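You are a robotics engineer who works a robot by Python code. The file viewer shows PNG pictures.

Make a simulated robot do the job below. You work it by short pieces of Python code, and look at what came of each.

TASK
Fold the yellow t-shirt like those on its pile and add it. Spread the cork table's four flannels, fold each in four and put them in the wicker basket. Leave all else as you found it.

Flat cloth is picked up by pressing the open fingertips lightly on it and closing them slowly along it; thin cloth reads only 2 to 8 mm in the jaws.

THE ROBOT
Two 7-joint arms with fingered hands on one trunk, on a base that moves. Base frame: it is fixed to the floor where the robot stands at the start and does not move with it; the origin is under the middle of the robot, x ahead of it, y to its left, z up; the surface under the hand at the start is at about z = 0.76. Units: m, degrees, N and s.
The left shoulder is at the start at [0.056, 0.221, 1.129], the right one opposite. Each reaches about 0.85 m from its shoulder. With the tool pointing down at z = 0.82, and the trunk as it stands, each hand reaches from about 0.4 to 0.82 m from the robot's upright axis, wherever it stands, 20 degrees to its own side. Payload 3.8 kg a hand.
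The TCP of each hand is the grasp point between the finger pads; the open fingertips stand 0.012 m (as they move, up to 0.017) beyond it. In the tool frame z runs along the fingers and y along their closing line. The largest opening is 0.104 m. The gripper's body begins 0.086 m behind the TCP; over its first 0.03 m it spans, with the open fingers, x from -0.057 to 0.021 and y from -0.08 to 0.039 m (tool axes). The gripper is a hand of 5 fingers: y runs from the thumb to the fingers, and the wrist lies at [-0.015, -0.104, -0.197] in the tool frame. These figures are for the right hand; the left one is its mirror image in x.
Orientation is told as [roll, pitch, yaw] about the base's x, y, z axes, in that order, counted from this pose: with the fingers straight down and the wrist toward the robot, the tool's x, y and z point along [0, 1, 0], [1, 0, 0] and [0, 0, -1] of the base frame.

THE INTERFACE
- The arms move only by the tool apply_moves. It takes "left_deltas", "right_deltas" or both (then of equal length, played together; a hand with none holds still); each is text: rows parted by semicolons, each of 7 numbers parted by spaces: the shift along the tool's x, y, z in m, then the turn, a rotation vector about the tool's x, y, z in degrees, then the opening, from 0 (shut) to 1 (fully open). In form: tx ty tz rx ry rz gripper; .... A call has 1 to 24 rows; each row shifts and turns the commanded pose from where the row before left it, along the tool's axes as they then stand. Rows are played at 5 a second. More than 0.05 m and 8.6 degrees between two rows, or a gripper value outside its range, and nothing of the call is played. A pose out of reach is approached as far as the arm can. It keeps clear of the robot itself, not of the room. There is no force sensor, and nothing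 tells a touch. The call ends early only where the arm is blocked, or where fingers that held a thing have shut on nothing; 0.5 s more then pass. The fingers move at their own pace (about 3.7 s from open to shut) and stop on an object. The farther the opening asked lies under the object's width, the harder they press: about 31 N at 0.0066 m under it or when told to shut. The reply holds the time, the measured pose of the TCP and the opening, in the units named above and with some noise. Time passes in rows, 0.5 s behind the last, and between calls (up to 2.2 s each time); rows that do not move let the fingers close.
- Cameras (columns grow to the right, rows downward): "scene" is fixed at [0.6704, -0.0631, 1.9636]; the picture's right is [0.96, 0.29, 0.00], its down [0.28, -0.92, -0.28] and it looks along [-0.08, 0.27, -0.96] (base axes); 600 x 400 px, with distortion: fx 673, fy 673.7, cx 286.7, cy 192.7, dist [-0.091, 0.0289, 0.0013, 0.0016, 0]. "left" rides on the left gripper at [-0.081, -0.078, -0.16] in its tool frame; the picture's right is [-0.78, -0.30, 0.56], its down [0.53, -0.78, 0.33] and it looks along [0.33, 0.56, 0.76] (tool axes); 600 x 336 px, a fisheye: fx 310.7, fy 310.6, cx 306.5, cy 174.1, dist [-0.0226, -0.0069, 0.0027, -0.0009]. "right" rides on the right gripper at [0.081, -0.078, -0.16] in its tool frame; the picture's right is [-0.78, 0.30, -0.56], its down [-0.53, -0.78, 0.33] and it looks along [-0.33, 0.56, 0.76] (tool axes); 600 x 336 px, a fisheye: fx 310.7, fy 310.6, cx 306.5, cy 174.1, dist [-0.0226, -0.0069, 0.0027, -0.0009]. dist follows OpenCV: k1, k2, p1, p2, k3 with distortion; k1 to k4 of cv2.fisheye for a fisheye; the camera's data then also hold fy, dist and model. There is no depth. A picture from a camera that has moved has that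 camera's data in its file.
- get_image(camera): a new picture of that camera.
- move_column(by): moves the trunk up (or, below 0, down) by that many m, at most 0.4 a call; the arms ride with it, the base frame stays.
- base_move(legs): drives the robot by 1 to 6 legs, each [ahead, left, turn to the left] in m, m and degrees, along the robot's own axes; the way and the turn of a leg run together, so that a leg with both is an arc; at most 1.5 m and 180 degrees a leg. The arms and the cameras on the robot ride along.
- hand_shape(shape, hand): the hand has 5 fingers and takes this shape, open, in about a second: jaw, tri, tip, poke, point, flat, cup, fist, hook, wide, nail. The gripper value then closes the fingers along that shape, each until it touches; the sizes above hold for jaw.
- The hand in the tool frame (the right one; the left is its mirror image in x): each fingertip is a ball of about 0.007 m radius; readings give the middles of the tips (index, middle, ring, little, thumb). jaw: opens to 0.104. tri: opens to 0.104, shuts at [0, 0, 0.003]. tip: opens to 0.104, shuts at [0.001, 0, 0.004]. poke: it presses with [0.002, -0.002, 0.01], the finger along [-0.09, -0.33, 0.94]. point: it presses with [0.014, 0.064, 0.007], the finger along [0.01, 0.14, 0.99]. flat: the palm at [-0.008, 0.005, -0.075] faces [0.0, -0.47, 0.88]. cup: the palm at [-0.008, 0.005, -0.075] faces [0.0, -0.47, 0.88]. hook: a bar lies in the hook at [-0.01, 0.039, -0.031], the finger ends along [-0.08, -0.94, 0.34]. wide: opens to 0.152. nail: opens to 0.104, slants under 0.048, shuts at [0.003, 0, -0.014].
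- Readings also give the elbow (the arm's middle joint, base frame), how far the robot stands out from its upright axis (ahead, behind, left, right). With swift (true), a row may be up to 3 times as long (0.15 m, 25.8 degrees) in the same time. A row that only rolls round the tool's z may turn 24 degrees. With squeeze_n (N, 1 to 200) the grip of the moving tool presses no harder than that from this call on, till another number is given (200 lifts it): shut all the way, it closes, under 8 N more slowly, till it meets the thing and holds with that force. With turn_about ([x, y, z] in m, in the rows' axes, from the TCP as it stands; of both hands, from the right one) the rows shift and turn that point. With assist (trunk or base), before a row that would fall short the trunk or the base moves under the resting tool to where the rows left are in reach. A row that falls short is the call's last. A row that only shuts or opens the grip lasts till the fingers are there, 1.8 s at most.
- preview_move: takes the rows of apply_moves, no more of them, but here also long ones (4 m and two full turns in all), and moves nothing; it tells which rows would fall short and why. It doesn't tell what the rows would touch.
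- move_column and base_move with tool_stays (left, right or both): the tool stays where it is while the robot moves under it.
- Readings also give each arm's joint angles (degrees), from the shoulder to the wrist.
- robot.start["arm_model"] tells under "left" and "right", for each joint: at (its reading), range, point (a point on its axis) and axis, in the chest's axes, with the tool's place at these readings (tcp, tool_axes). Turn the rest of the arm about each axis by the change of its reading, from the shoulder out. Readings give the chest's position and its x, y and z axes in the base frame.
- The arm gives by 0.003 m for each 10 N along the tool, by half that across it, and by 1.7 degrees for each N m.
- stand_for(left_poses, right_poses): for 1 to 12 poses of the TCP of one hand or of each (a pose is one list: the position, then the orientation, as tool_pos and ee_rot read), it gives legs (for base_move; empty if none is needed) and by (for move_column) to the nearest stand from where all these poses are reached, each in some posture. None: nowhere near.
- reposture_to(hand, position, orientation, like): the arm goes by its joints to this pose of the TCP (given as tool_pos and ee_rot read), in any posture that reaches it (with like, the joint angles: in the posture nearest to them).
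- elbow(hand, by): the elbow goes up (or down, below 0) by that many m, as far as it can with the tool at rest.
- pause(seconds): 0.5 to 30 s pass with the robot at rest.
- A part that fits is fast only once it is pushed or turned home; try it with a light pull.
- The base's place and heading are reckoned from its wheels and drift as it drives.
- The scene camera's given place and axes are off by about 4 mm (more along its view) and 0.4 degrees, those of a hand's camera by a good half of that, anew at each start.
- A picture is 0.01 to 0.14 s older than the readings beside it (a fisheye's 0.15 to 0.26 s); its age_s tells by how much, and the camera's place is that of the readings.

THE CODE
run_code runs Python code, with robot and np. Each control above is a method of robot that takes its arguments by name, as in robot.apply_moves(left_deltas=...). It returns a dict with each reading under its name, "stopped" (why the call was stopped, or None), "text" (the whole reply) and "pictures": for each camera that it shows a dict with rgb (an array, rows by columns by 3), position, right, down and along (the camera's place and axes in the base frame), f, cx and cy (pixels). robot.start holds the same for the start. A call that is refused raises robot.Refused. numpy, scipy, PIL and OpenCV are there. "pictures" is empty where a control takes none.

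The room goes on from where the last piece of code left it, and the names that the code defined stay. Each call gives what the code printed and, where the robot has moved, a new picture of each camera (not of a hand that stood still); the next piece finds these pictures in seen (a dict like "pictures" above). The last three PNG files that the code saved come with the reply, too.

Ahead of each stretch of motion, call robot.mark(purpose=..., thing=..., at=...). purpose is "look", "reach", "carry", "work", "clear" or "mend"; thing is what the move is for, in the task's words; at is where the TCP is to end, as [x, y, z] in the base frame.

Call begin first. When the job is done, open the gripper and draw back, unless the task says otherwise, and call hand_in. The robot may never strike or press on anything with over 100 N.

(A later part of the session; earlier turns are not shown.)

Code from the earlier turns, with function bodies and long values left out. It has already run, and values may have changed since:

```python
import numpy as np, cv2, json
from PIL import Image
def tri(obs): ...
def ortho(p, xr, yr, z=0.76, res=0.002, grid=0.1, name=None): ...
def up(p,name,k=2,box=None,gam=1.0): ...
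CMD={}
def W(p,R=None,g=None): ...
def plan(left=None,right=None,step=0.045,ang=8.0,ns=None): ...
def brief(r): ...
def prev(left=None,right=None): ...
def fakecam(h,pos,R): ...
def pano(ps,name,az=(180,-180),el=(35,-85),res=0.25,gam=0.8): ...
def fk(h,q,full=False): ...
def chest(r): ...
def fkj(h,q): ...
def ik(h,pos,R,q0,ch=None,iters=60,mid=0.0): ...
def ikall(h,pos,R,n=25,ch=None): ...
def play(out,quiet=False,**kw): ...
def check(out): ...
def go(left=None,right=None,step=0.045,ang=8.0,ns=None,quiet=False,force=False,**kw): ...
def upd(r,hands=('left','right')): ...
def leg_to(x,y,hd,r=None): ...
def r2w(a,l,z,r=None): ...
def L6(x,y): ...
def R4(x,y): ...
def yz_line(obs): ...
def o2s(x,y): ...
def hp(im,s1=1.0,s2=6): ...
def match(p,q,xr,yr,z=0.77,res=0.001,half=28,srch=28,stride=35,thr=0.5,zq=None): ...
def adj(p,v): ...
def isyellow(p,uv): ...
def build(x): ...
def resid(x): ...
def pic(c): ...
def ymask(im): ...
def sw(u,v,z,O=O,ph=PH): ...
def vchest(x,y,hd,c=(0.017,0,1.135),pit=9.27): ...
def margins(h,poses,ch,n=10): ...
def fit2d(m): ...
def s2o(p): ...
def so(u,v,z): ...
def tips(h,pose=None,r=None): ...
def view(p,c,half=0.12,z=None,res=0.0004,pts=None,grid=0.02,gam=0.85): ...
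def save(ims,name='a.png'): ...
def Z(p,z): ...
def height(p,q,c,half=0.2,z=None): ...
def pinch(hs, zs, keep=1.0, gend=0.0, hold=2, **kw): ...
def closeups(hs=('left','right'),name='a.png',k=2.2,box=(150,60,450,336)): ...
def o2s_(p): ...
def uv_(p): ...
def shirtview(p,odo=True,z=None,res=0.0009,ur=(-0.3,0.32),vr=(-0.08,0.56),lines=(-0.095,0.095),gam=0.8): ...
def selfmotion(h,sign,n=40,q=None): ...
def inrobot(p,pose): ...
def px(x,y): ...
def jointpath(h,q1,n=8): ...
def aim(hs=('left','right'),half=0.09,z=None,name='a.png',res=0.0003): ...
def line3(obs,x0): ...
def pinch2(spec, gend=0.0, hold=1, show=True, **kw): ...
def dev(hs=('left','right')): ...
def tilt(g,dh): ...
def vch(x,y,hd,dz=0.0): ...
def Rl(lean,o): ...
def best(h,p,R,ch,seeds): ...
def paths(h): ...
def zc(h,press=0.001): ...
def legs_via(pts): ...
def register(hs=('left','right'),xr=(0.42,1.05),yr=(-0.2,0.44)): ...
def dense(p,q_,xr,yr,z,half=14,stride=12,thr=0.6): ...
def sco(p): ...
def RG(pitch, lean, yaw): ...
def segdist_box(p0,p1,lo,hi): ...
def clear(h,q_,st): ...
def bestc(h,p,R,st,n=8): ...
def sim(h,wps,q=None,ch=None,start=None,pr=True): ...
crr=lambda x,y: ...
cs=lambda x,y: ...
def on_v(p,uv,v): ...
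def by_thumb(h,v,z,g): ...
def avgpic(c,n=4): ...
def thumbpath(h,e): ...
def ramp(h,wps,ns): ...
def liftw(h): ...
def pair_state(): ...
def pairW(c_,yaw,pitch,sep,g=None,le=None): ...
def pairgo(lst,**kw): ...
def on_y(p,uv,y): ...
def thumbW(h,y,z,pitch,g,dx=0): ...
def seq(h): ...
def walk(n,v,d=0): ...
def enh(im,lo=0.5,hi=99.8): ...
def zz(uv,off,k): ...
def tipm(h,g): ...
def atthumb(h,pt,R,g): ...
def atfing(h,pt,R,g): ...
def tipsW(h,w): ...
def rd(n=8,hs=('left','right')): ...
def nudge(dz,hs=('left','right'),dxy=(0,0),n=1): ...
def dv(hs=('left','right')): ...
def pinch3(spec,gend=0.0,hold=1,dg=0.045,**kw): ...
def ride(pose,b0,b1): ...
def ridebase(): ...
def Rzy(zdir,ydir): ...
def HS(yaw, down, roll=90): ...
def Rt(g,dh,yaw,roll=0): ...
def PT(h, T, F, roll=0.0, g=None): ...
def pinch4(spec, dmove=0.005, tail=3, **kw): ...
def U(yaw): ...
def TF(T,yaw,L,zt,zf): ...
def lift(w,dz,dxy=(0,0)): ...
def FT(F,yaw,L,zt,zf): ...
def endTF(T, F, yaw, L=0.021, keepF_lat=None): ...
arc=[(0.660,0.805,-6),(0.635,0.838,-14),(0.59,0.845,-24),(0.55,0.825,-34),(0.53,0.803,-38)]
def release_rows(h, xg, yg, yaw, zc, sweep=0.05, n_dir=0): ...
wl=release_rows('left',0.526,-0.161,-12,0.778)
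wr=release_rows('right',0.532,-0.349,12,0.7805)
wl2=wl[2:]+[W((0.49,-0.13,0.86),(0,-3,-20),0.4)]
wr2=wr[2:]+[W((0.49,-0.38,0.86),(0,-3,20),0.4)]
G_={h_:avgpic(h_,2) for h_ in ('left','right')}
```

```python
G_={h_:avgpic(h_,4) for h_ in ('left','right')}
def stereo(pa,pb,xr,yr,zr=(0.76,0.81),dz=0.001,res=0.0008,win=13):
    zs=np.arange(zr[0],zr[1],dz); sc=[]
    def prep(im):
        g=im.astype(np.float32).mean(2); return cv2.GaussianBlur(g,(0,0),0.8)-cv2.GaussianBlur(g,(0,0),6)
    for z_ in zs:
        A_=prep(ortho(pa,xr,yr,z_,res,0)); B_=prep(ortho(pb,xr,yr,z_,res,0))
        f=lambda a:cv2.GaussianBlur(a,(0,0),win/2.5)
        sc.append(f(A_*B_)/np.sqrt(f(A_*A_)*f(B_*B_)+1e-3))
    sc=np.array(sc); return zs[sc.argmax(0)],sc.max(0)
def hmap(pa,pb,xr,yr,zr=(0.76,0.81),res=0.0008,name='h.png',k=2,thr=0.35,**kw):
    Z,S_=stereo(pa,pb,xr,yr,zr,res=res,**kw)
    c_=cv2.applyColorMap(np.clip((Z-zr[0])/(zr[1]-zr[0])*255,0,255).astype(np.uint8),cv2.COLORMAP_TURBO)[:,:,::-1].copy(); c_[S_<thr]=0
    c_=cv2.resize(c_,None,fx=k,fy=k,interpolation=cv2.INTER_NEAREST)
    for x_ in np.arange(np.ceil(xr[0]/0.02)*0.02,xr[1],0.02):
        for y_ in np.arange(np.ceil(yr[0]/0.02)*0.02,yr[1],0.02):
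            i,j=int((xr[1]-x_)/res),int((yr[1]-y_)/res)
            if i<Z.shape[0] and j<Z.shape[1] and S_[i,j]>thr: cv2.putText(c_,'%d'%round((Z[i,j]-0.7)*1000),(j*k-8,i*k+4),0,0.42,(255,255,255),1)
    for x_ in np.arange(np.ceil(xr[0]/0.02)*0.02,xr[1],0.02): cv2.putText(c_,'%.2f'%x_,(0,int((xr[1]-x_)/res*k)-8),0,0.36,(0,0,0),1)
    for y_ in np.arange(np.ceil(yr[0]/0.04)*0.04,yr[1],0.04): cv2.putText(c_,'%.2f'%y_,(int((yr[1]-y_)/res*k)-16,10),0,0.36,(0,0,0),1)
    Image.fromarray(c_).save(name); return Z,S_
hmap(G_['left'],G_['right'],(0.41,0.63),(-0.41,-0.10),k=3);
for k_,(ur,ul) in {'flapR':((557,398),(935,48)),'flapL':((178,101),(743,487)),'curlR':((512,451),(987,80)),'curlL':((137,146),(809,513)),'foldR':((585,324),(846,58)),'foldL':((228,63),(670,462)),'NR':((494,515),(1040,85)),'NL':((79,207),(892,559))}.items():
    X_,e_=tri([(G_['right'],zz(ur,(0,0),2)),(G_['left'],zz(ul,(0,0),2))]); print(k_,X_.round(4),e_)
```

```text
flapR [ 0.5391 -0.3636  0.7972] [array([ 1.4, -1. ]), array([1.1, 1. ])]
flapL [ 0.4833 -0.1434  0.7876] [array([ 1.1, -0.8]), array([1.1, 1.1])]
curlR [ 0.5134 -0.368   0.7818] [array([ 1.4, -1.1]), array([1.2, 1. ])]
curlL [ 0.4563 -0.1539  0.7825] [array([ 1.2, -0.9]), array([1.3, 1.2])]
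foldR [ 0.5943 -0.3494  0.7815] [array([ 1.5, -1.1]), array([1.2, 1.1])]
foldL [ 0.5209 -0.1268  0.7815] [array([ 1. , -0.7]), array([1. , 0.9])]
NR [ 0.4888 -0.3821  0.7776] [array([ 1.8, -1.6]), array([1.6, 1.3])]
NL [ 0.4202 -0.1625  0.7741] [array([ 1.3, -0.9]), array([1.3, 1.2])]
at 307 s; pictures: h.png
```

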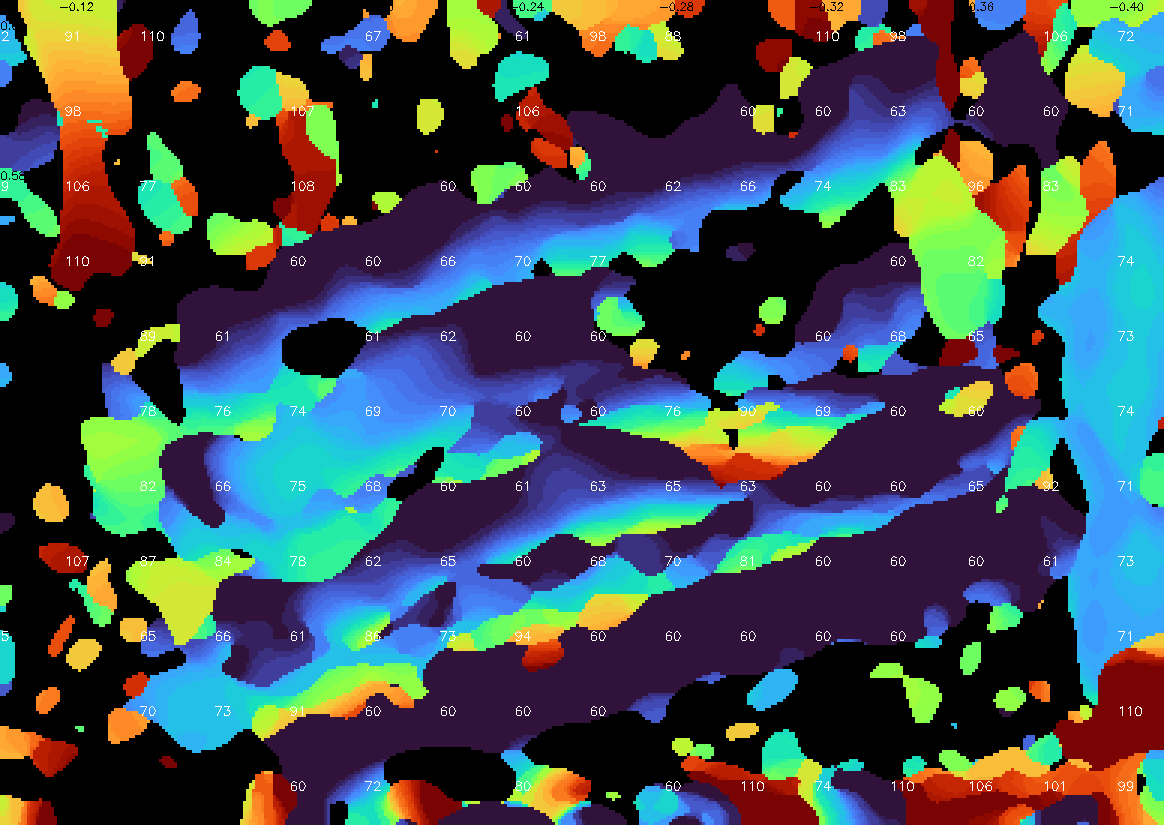

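```python
robot.mark(purpose='mend',thing='pink flannel',at=[0.52,-0.35,0.79])
upd(robot.base_move(legs=[leg_to(-0.05,-0.19,-4)],tool_stays='both'))
pl_=PT('left',*FT((0.521,-0.175),0,0.076,0.787,0.7845)); pr_=PT('right',*FT((0.552,-0.325),42,0.076,0.789,0.787))
sw=np.array([-0.95,-0.31])*0.085
wl=[lift(pl_,0.03,(0.003,0.004)),pl_,lift(pl_,0,sw)]; wr=[lift(pr_,0.03,(0.003,-0.002)),pr_,lift(pr_,0,sw)]
sim('left',wl); sim('right',wr)
go(left=wl[:2],right=wr[:2],ns=[4,3],quiet=True); dv()
G_=closeups(box=(0,0,600,336),k=1.1)
```

```text
t 309.2 stopped: None | base [-0.0494, -0.1912, -3.7] trunk [-0.133, 0.324]
  left [0.4898, -0.1308, 0.8603] [0.2, -3.1, -19.8] w 0.0418 q [113.1, 53.5, -96.0, 123.0, 59.0, -65.5, 61.7]
  right [0.4899, -0.3799, 0.8605] [0.1, -3.1, 20.2] w 0.0422 q [79.2, 59.4, -58.6, 119.4, 61.4, -69.1, 32.9]
   left [ 0.486 -0.171  0.819] [110  38 -98 116  54 -80  87] err 0.000 marg 22 elbow [0.31 0.16 1.05] ymax 0.21
   left [ 0.483 -0.175  0.789] [ 107   37 -100  116   50  -79   89] err 0.000 marg 28 elbow [0.31 0.16 1.04] ymax 0.16
   left [ 0.402 -0.201  0.789] [ 106   33 -100  127   49  -88  102] err 0.000 marg 16 elbow [0.32 0.14 1.04] ymax 0.15
   right [ 0.527 -0.352  0.821] [ 80  48 -62 101  74 -65   1] err 0.000 marg 30 elbow [ 0.21 -0.63  0.96] ymax -0.63
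   right [ 0.524 -0.35   0.791] [ 78  49 -63 101  72 -62   2] err 0.000 marg 42 elbow [ 0.2  -0.63  0.95] ymax -0.63
   right [ 0.443 -0.377  0.791] [ 72  65 -62 120  73 -59   7] err 0.000 marg 23 elbow [ 0.14 -0.68  0.97] ymax -0.66
left cmd [ 0.4831 -0.175   0.7892] dev [ 0.4 -0.2 -0.3] drot [-0.1  0.2 -0.1] w 0.0605 tips [[-4.8, 37.9, 4.4], [10.5, 36.9, 2.9], [0.3, -39.1, 3.3]] z [0.7837 0.7853 0.7881 0.7864]
right cmd [ 0.5238 -0.3504  0.7915] dev [-0.2 -0.4 -0.4] drot [-0.1  0.1  0.1] w 0.0598 tips [[6.4, 37.7, 3.8], [-11.7, 38.6, 3.8], [-0.1, -39.1, 2.4]] z [0.7868 0.7867 0.7903 0.7892]
at 311 s; pictures: scene, right, left, a.png
```

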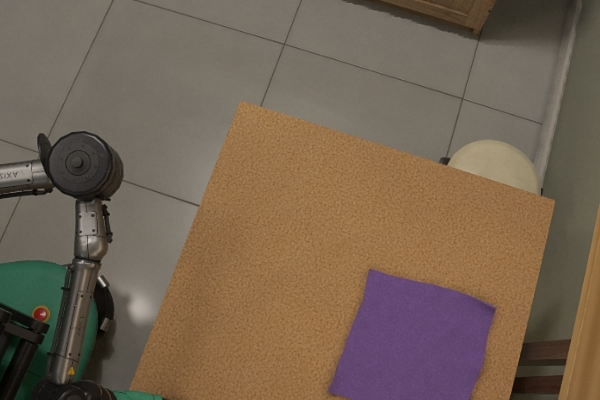

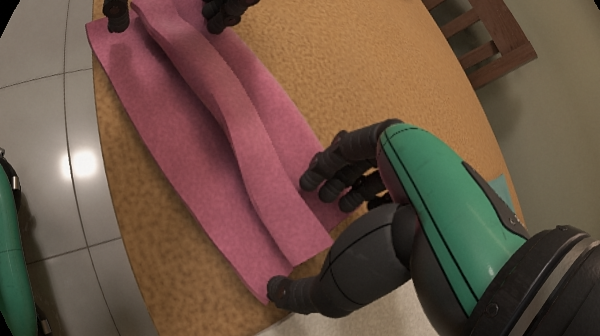

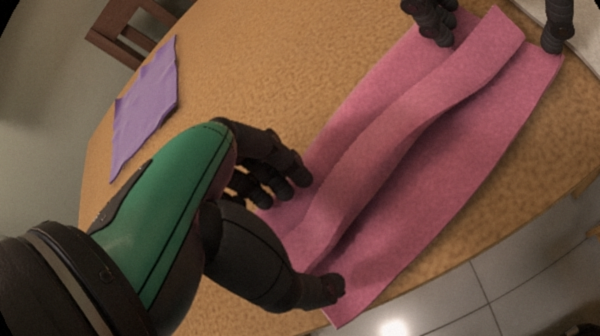

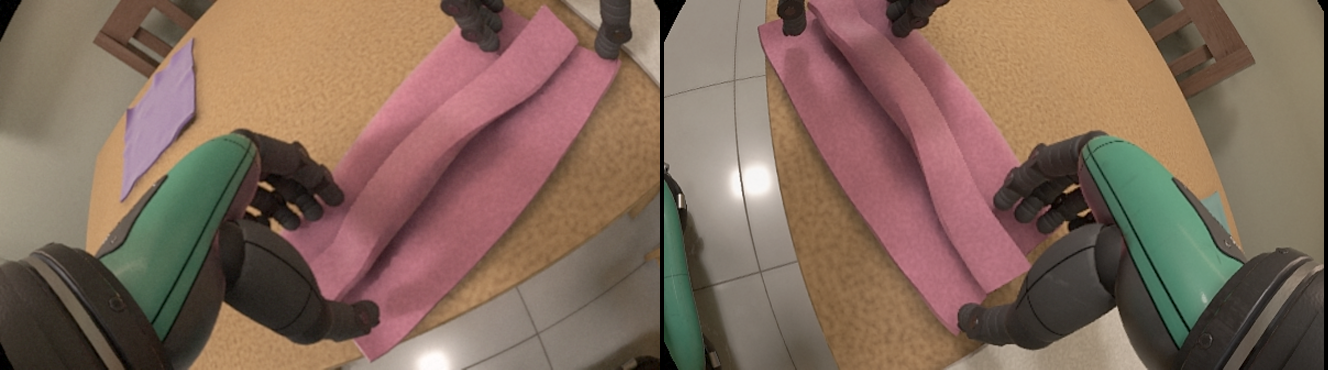

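```python
robot.mark(purpose='mend',thing='pink flannel',at=list(wr[2][0]))
go(left=[lift(pl_,-0.001,sw*0.53)],right=[lift(pr_,-0.001,sw*0.53)],ns=[4],quiet=True); dv()
G_=closeups(box=(0,0,600,336),k=1.1)
```

```text
left cmd [ 0.4403 -0.189   0.7882] dev [ 0.4  0.6 -0.5] drot [-0.2  0.1 -0.1] w 0.0605 tips [[-4.8, 37.9, 4.4], [10.5, 36.9, 2.9], [0.3, -39.1, 3.3]] z [0.7826 0.7841 0.7869 0.7852]
right cmd [ 0.481  -0.3644  0.7905] dev [0.3 0.5 0.2] drot [-0.1  0.   0.1] w 0.0598 tips [[6.4, 37.7, 3.8], [-11.7, 38.6, 3.8], [-0.1, -39.1, 2.4]] z [0.7864 0.7864 0.79   0.7888]
at 312 s; pictures: scene, right, left, a.png
```

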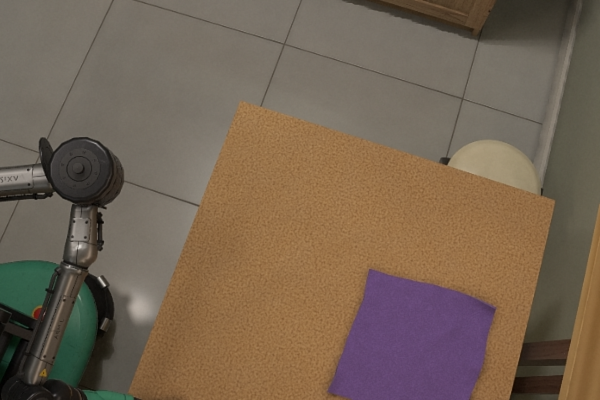

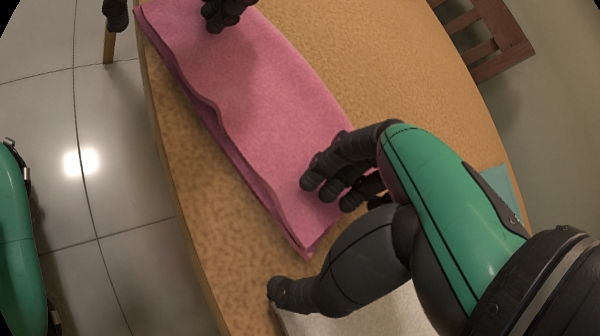

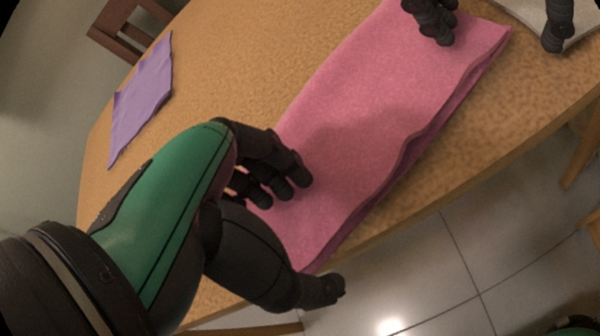

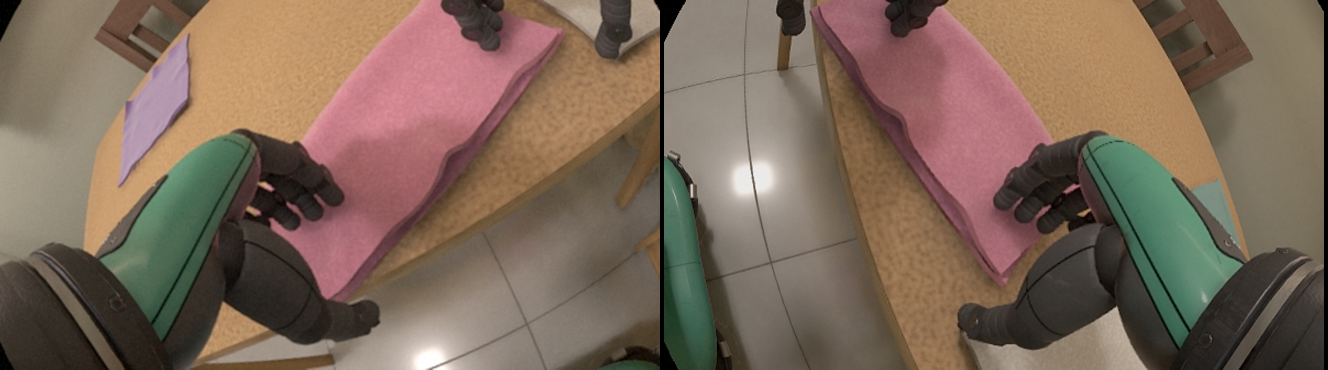

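```python
Cs=np.array([0.506,-0.255]); yw=-72
pl_=PT('left',np.r_[Cs,0.777]-U(yw)*0.038,np.r_[Cs,0.7772]+U(yw)*0.038)
wl=[lift(CMD['left'],0.03,(0.01,0.0)),lift(pl_,0.065,(0,0.015))]
wr=[lift(CMD['right'],0.03,(0.01,-0.02)),W((0.53,-0.47,0.87),(0,-5,30),0.55)]
sim('left',wl+[pl_]); sim('right',wr)
robot.mark(purpose='reach',thing='pink flannel',at=list(pl_[0]))
go(left=wl,right=wr,ns=[2,0],ang=12 if False else 8.0,quiet=True)
G_={h_:avgpic(h_,2) for h_ in ('left','right')}
save([enh(ortho(G_[h_],(0.39,0.65),(-0.41,-0.10),z=0.772,res=0.00048,grid=0.05)) for h_ in ('left','right')],'a.png')
```

```text
left [ 0.45  -0.189  0.818] [109  36 -97 121  53 -85  93] err 0.000 marg 22 elbow [0.32 0.15 1.05] ymax 0.15
   left [ 0.506 -0.24   0.846] [106  35 -90  95  96 -52 -10] err 0.000 marg 23 elbow [0.32 0.15 1.04] ymax 0.17
   left [ 0.506 -0.255  0.781] [101  32 -94  93  91 -46 -10] err 0.000 marg 49 elbow [0.32 0.13 1.02] ymax 0.14
   right [ 0.491 -0.384  0.82 ] [ 77  58 -60 110  77 -64   1] err 0.000 marg 34 elbow [ 0.17 -0.66  0.97] ymax -0.66
   right [ 0.53 -0.47  0.87] [ 79  65 -55 104  81 -60   1] err 0.000 marg 35 elbow [ 0.14 -0.68  0.99] ymax -0.67
at 315 s; pictures: scene, right, left, a.png
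```

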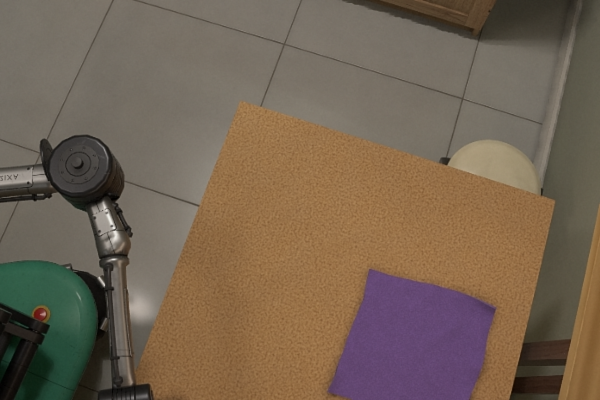

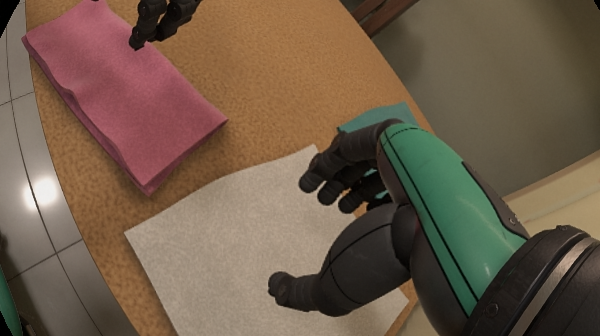

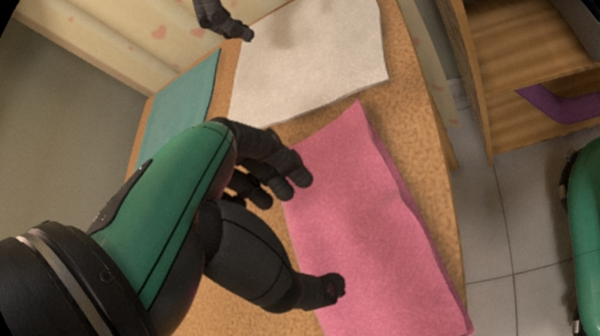

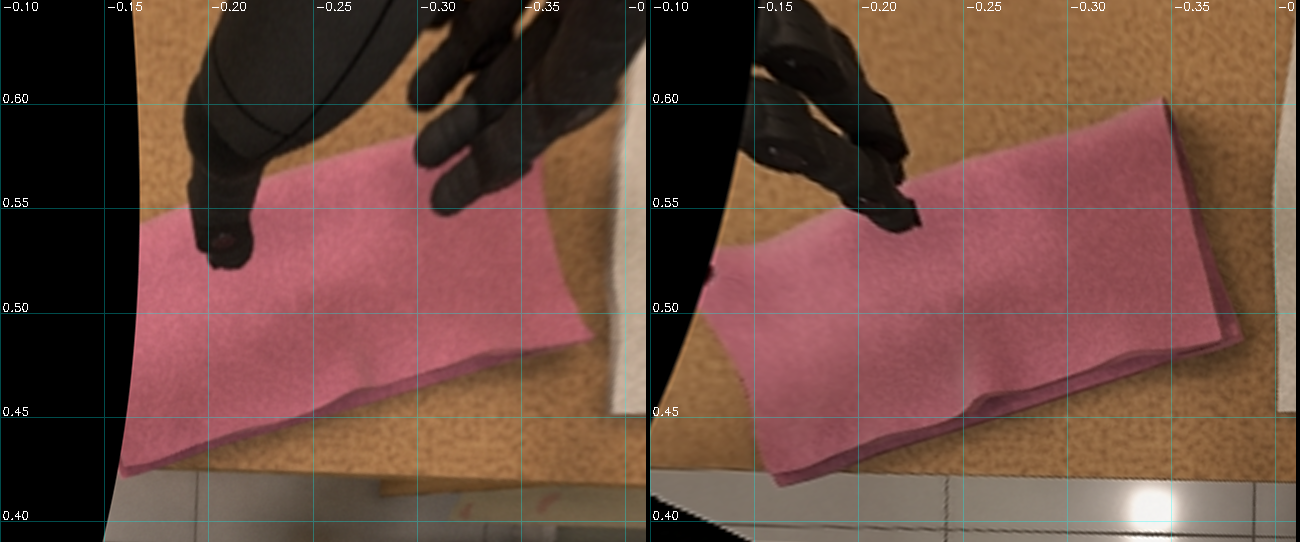

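```python
Cs=np.array([0.507,-0.2545]); yw=-72.8
T0=np.r_[Cs,0.7772]-U(yw)*0.038; F0=np.r_[Cs,0.7774]+U(yw)*0.038
go(left=[PT('left',T0,F0)],ns=[4],quiet=True); dv(('left',))
```

```text
left cmd [ 0.507  -0.2545  0.7808] dev [0.3 0.3 1. ] drot [-0.1  0.1 -0.3] w 0.0605 tips [[-5.9, 37.1, 4.1], [10.5, 36.9, 2.9], [0.3, -39.1, 3.3]] z [0.7783 0.7795 0.7823 0.7779]
at 317 s; pictures: scene, left
```

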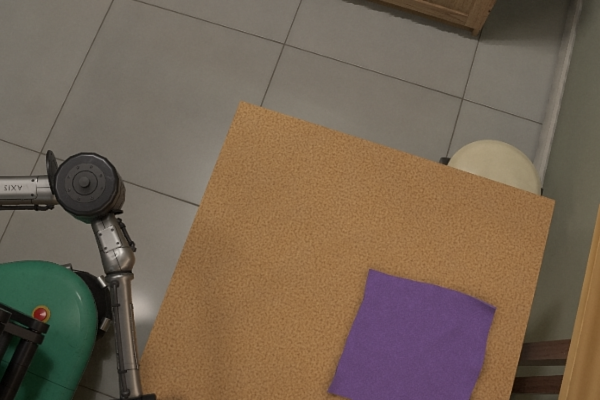

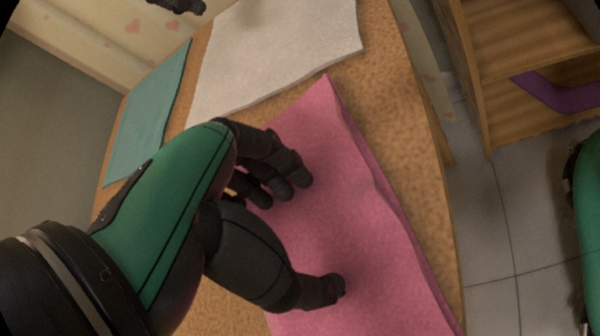

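```python
robot.mark(purpose='work',thing='pink flannel',at=[0.507,-0.2545,0.781])
T1=np.r_[Cs,0.7772]-U(yw)*0.013; F1_=np.r_[Cs,0.7772]+U(yw)*0.013
pinch4({'left':(T0,F0,T1,F1_)},tail=4,squeeze_n=10)
G_={h_:pic(h_) for h_ in ('left','right')}
up(G_['left'],'l.png',gam=0.85); up(G_['right'],'r.png',k=4,box=(0,0,300,220),gam=0.85)
```

```text
left cmd [ 0.507  -0.2544  0.7807] dev [ 0.4 -0.   0.8] drot [-0.1  0.1  0.2] w 0.0122 tips [[-6.1, 12.3, 2.7], [10.9, 12.9, 2.9], [-0.9, -6.8, 0.8]] z [0.7792 0.779  0.7823 0.7805]
at 321 s; pictures: scene, left, l.png, r.png
```

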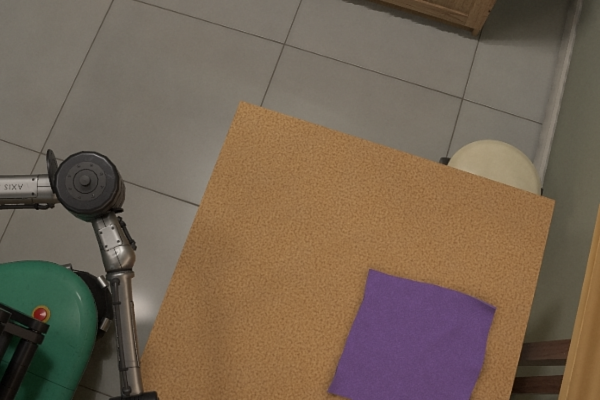

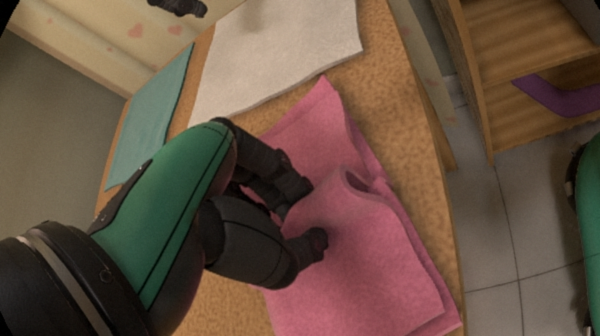

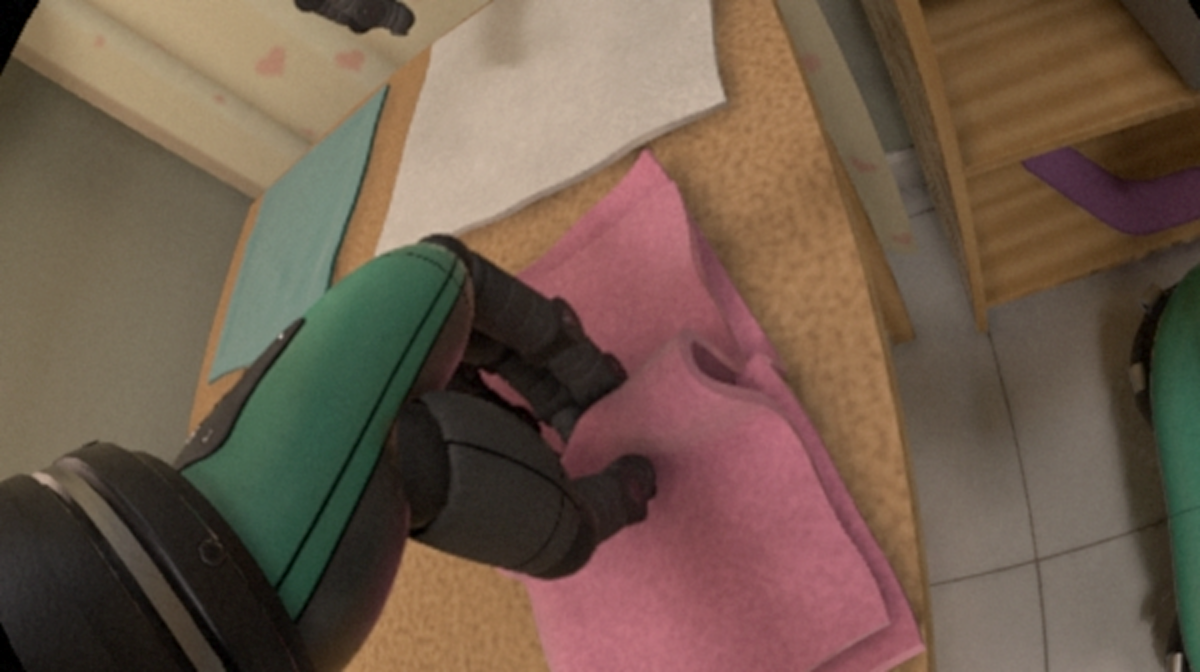

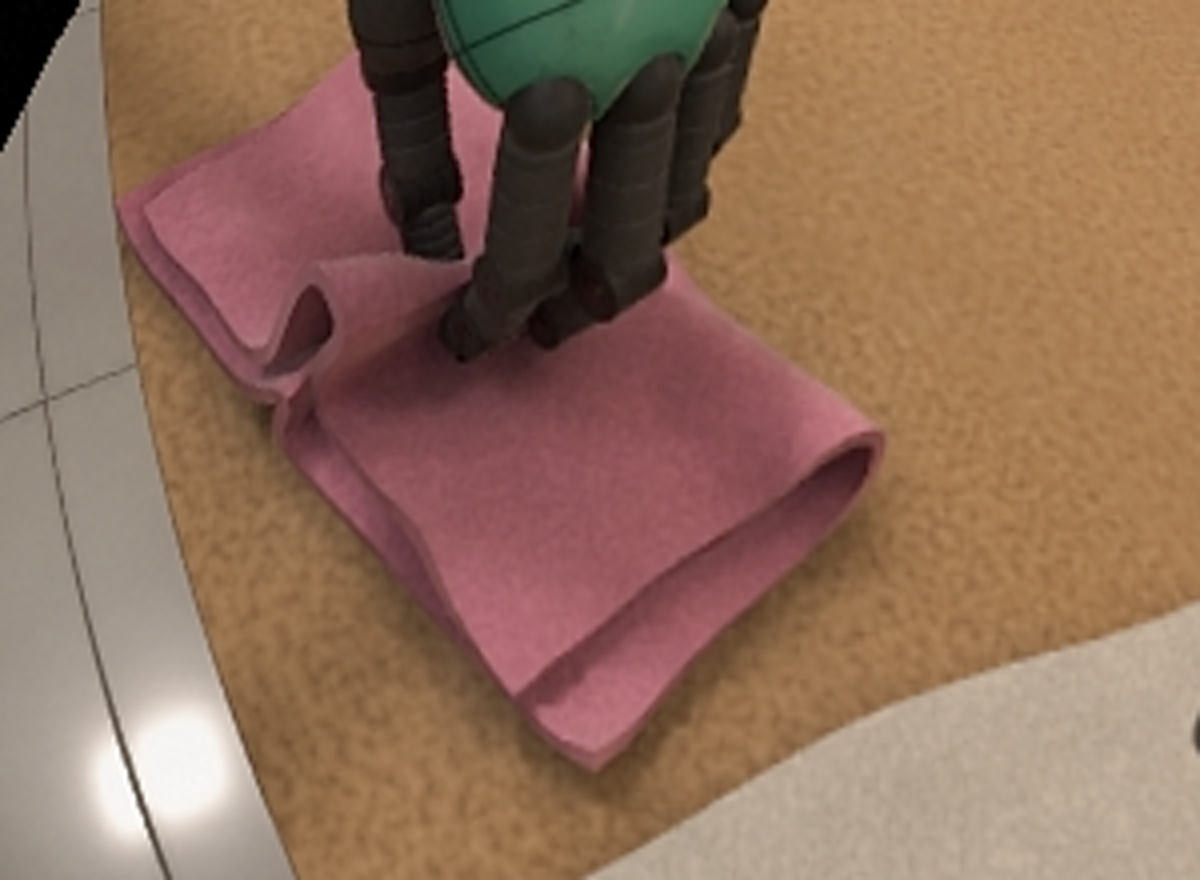

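```python
go(left=[lift(CMD['left'],0.05)],ns=[4],quiet=True); dv(('left',))
G_={h_:pic(h_) for h_ in ('left','right')}
up(G_['left'],'l.png',gam=0.85); up(G_['right'],'r.png',k=4,box=(0,0,300,220),gam=0.85)
```

```text
left cmd [ 0.507  -0.2544  0.8307] dev [ 0.4 -0.1  0.3] drot [-0.1  0.2  0.1] w 0.0119 tips [[-6.1, 12.3, 2.7], [11.3, 12.3, 3.4], [-0.9, -6.8, 0.8]] z [0.8287 0.828  0.8311 0.83  ]
at 323 s; pictures: scene, left, l.png, r.png
```

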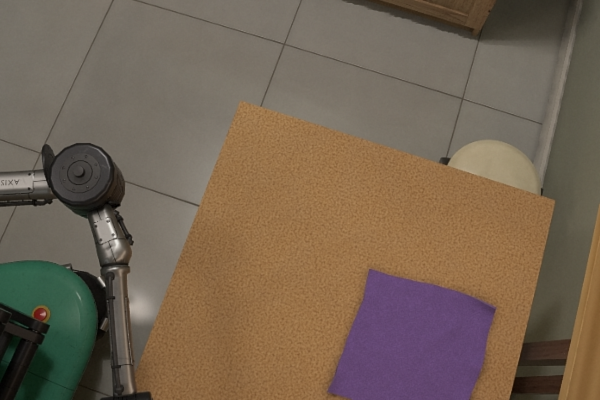

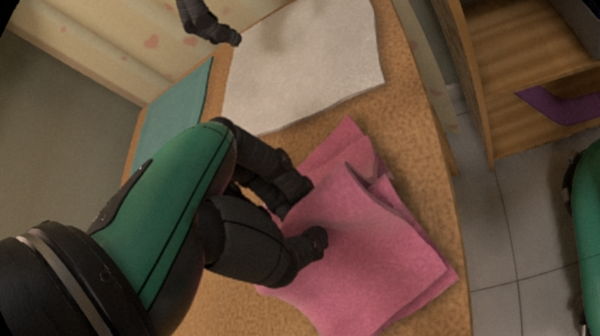

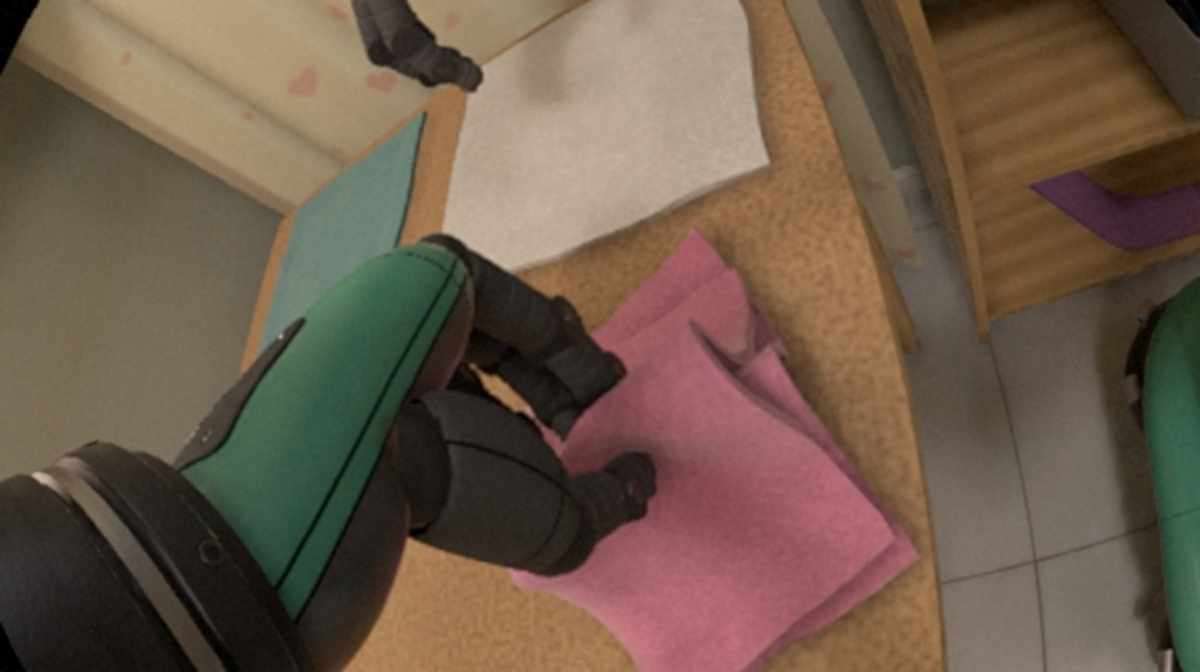

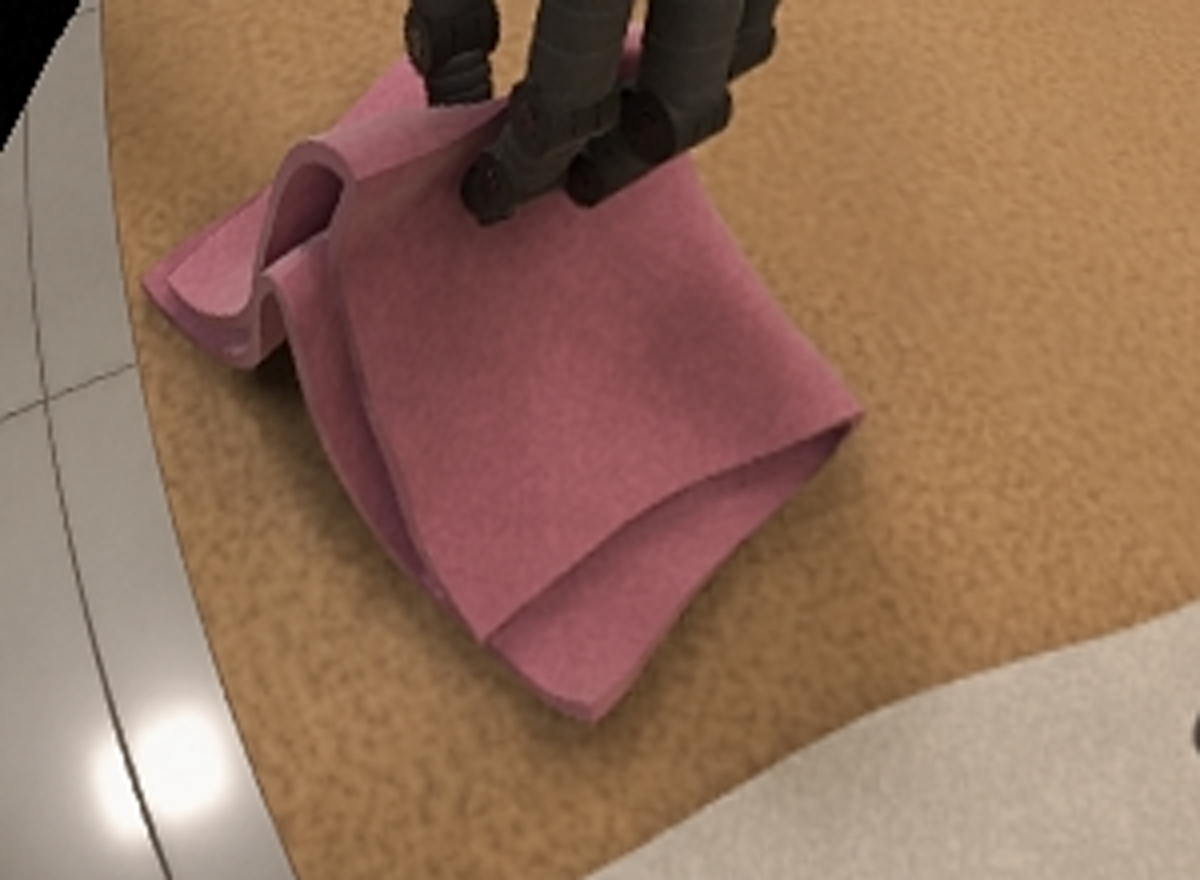

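```python
go(left=[W((0.535,-0.275,0.895),(0,-12,yw))],right=[W((0.53,-0.48,0.93),(0,-5,35),0.55)],ns=[5],quiet=True); dv(('left',))
G_={h_:pic(h_) for h_ in ('left','right')}
up(G_['left'],'l.png',gam=0.85); up(G_['right'],'r.png',k=4,box=(0,0,300,220),gam=0.85)
```

```text
left cmd [ 0.535 -0.275  0.895] dev [ 0.3  0.  -0.3] drot [-0.1 -0.   0. ] w 0.0112 tips [[-5.8, 12.0, 4.6], [11.3, 12.3, 3.4], [-0.9, -6.8, 0.8]] z [0.8927 0.894  0.8961 0.8925]
at 324 s; pictures: scene, right, left, l.png, r.png
```

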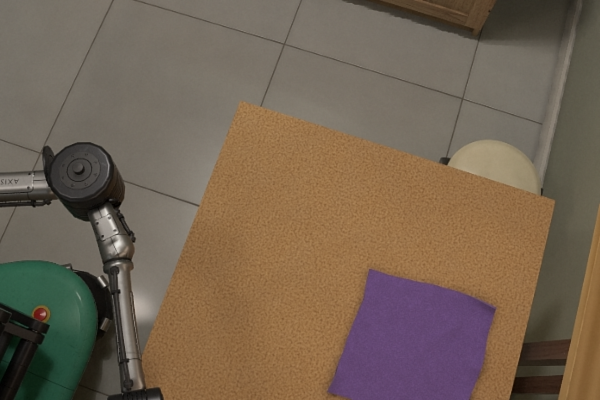

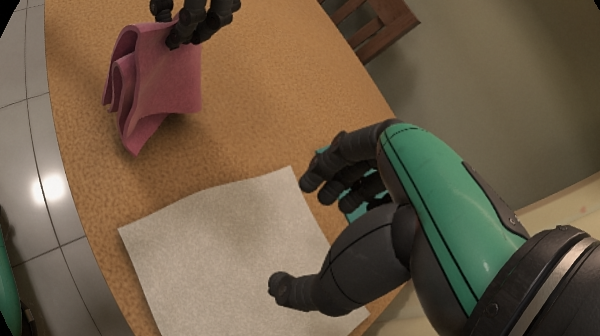

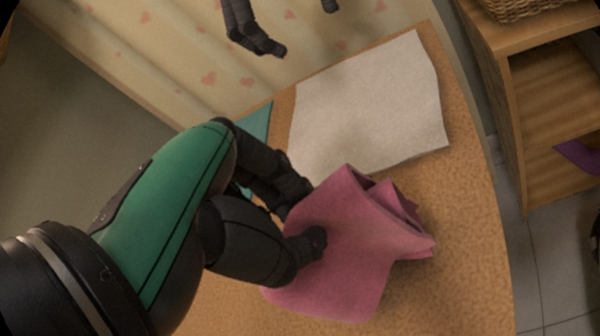

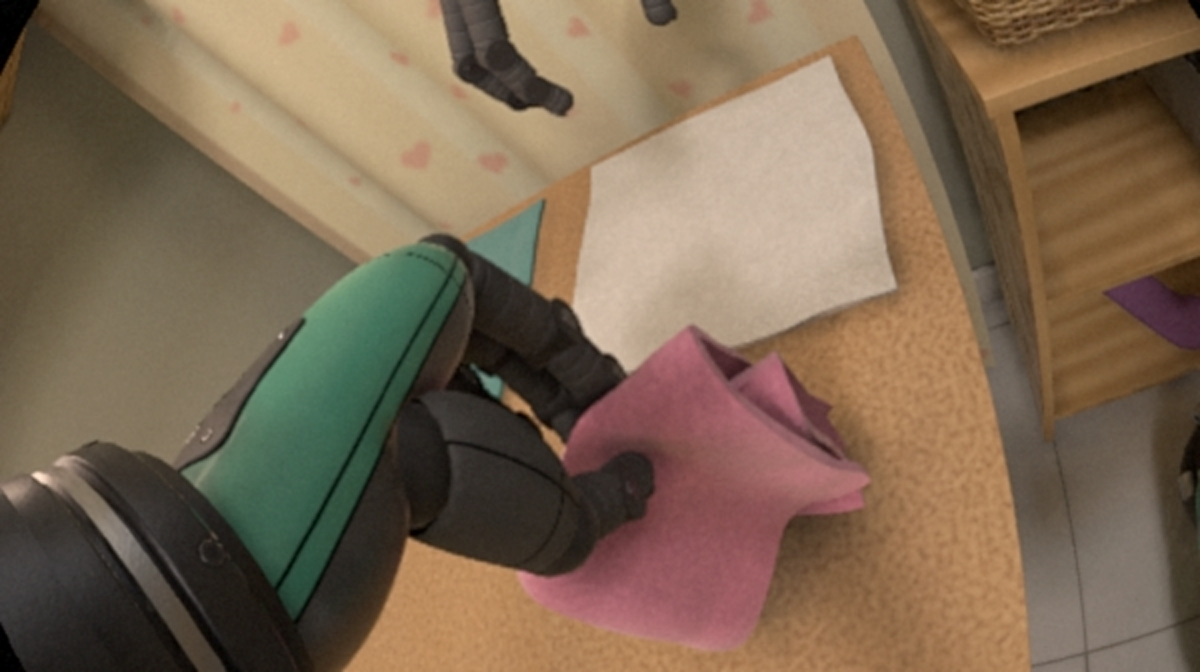

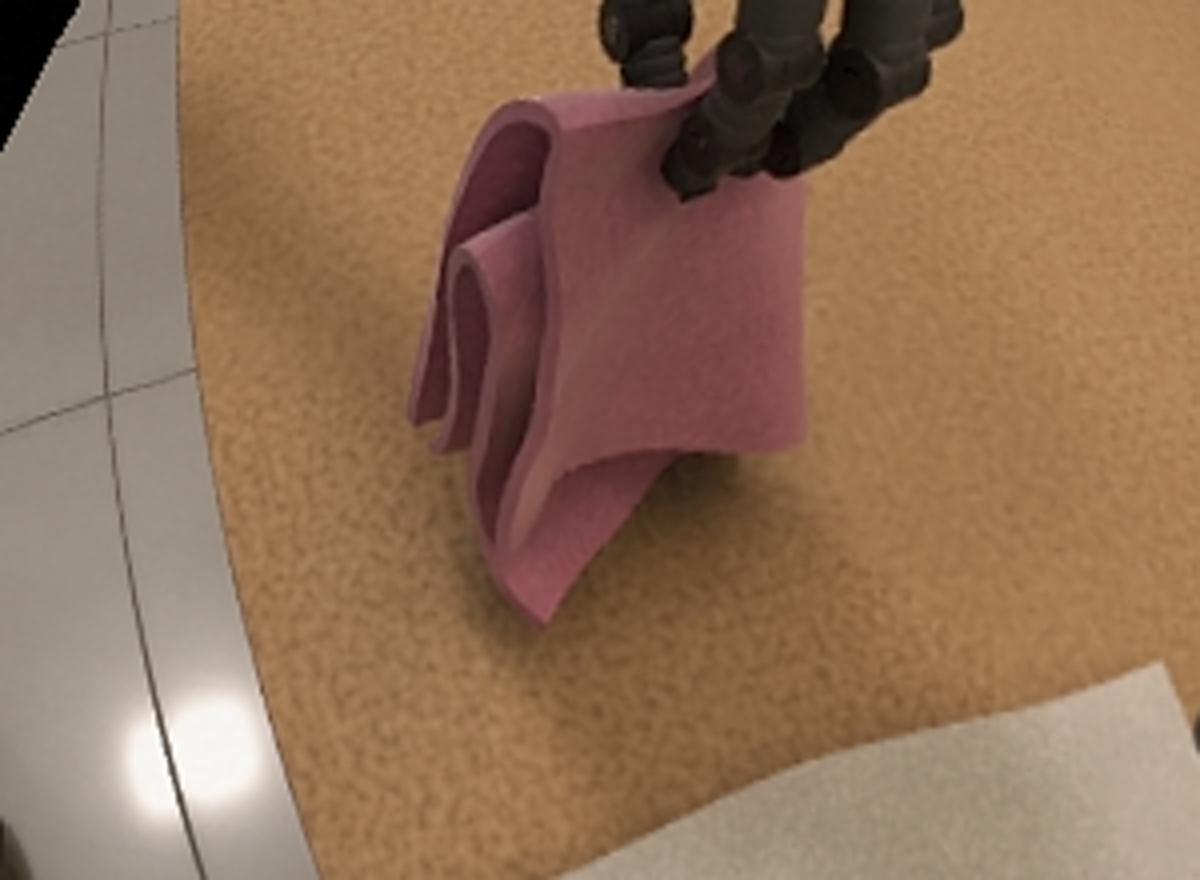

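```python
p0=np.array([0.55,-0.305,0.]); dl=-U(yw)
wl=[W(p0+dl*s_+[0,0,z_],(0,p_,yw)) for s_,z_,p_ in ((0,0.897,-48),(0.025,0.866,-50),(0.07,0.835,-50),(0.112,0.806,-48),(0.122,0.797,-45))]
sim('left',wl)
robot.mark(purpose='work',thing='pink flannel',at=list(wl[-1][0]))
go(left=wl,right=[W((0.53,-0.48,0.90),(0,-5,35),0.55)],ns=[5,2,2,2,1],quiet=True); dv(('left',))
G_={h_:pic(h_) for h_ in ('left','right')}
up(G_['left'],'l.png',gam=0.85); up(G_['right'],'r.png',k=4,box=(0,0,300,220),gam=0.85)
```

```text
left [ 0.55  -0.305  0.897] [ 73  35 -62  93 120 -24 -55] err 0.000 marg 44 elbow [0.28 0.15 0.92] ymax 0.16
   left [ 0.543 -0.281  0.866] [ 63  36 -55  94 124 -26 -66] err 0.000 marg 39 elbow [0.26 0.16 0.89] ymax 0.16
   left [ 0.529 -0.238  0.835] [ 54  41 -49  96 129 -30 -74] err 0.000 marg 35 elbow [0.23 0.19 0.87] ymax 0.19
   left [ 0.517 -0.198  0.806] [ 48  45 -45  98 132 -33 -79] err 0.000 marg 32 elbow [0.2  0.21 0.87] ymax 0.21
   left [ 0.514 -0.188  0.797] [ 49  48 -47  99 130 -33 -77] err 0.000 marg 34 elbow [0.2  0.22 0.88] ymax 0.22
left cmd [ 0.5139 -0.1885  0.797 ] dev [ 0.1 -0.   0.6] drot [-0.1 -0.   0.2] w 0.0112 tips [[-5.8, 12.0, 4.6], [11.3, 12.3, 3.4], [-0.9, -5.8, 1.0]] z [0.8028 0.8039 0.8032 0.7928]
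at 327 s; pictures: scene, right, left, l.png, r.png
```

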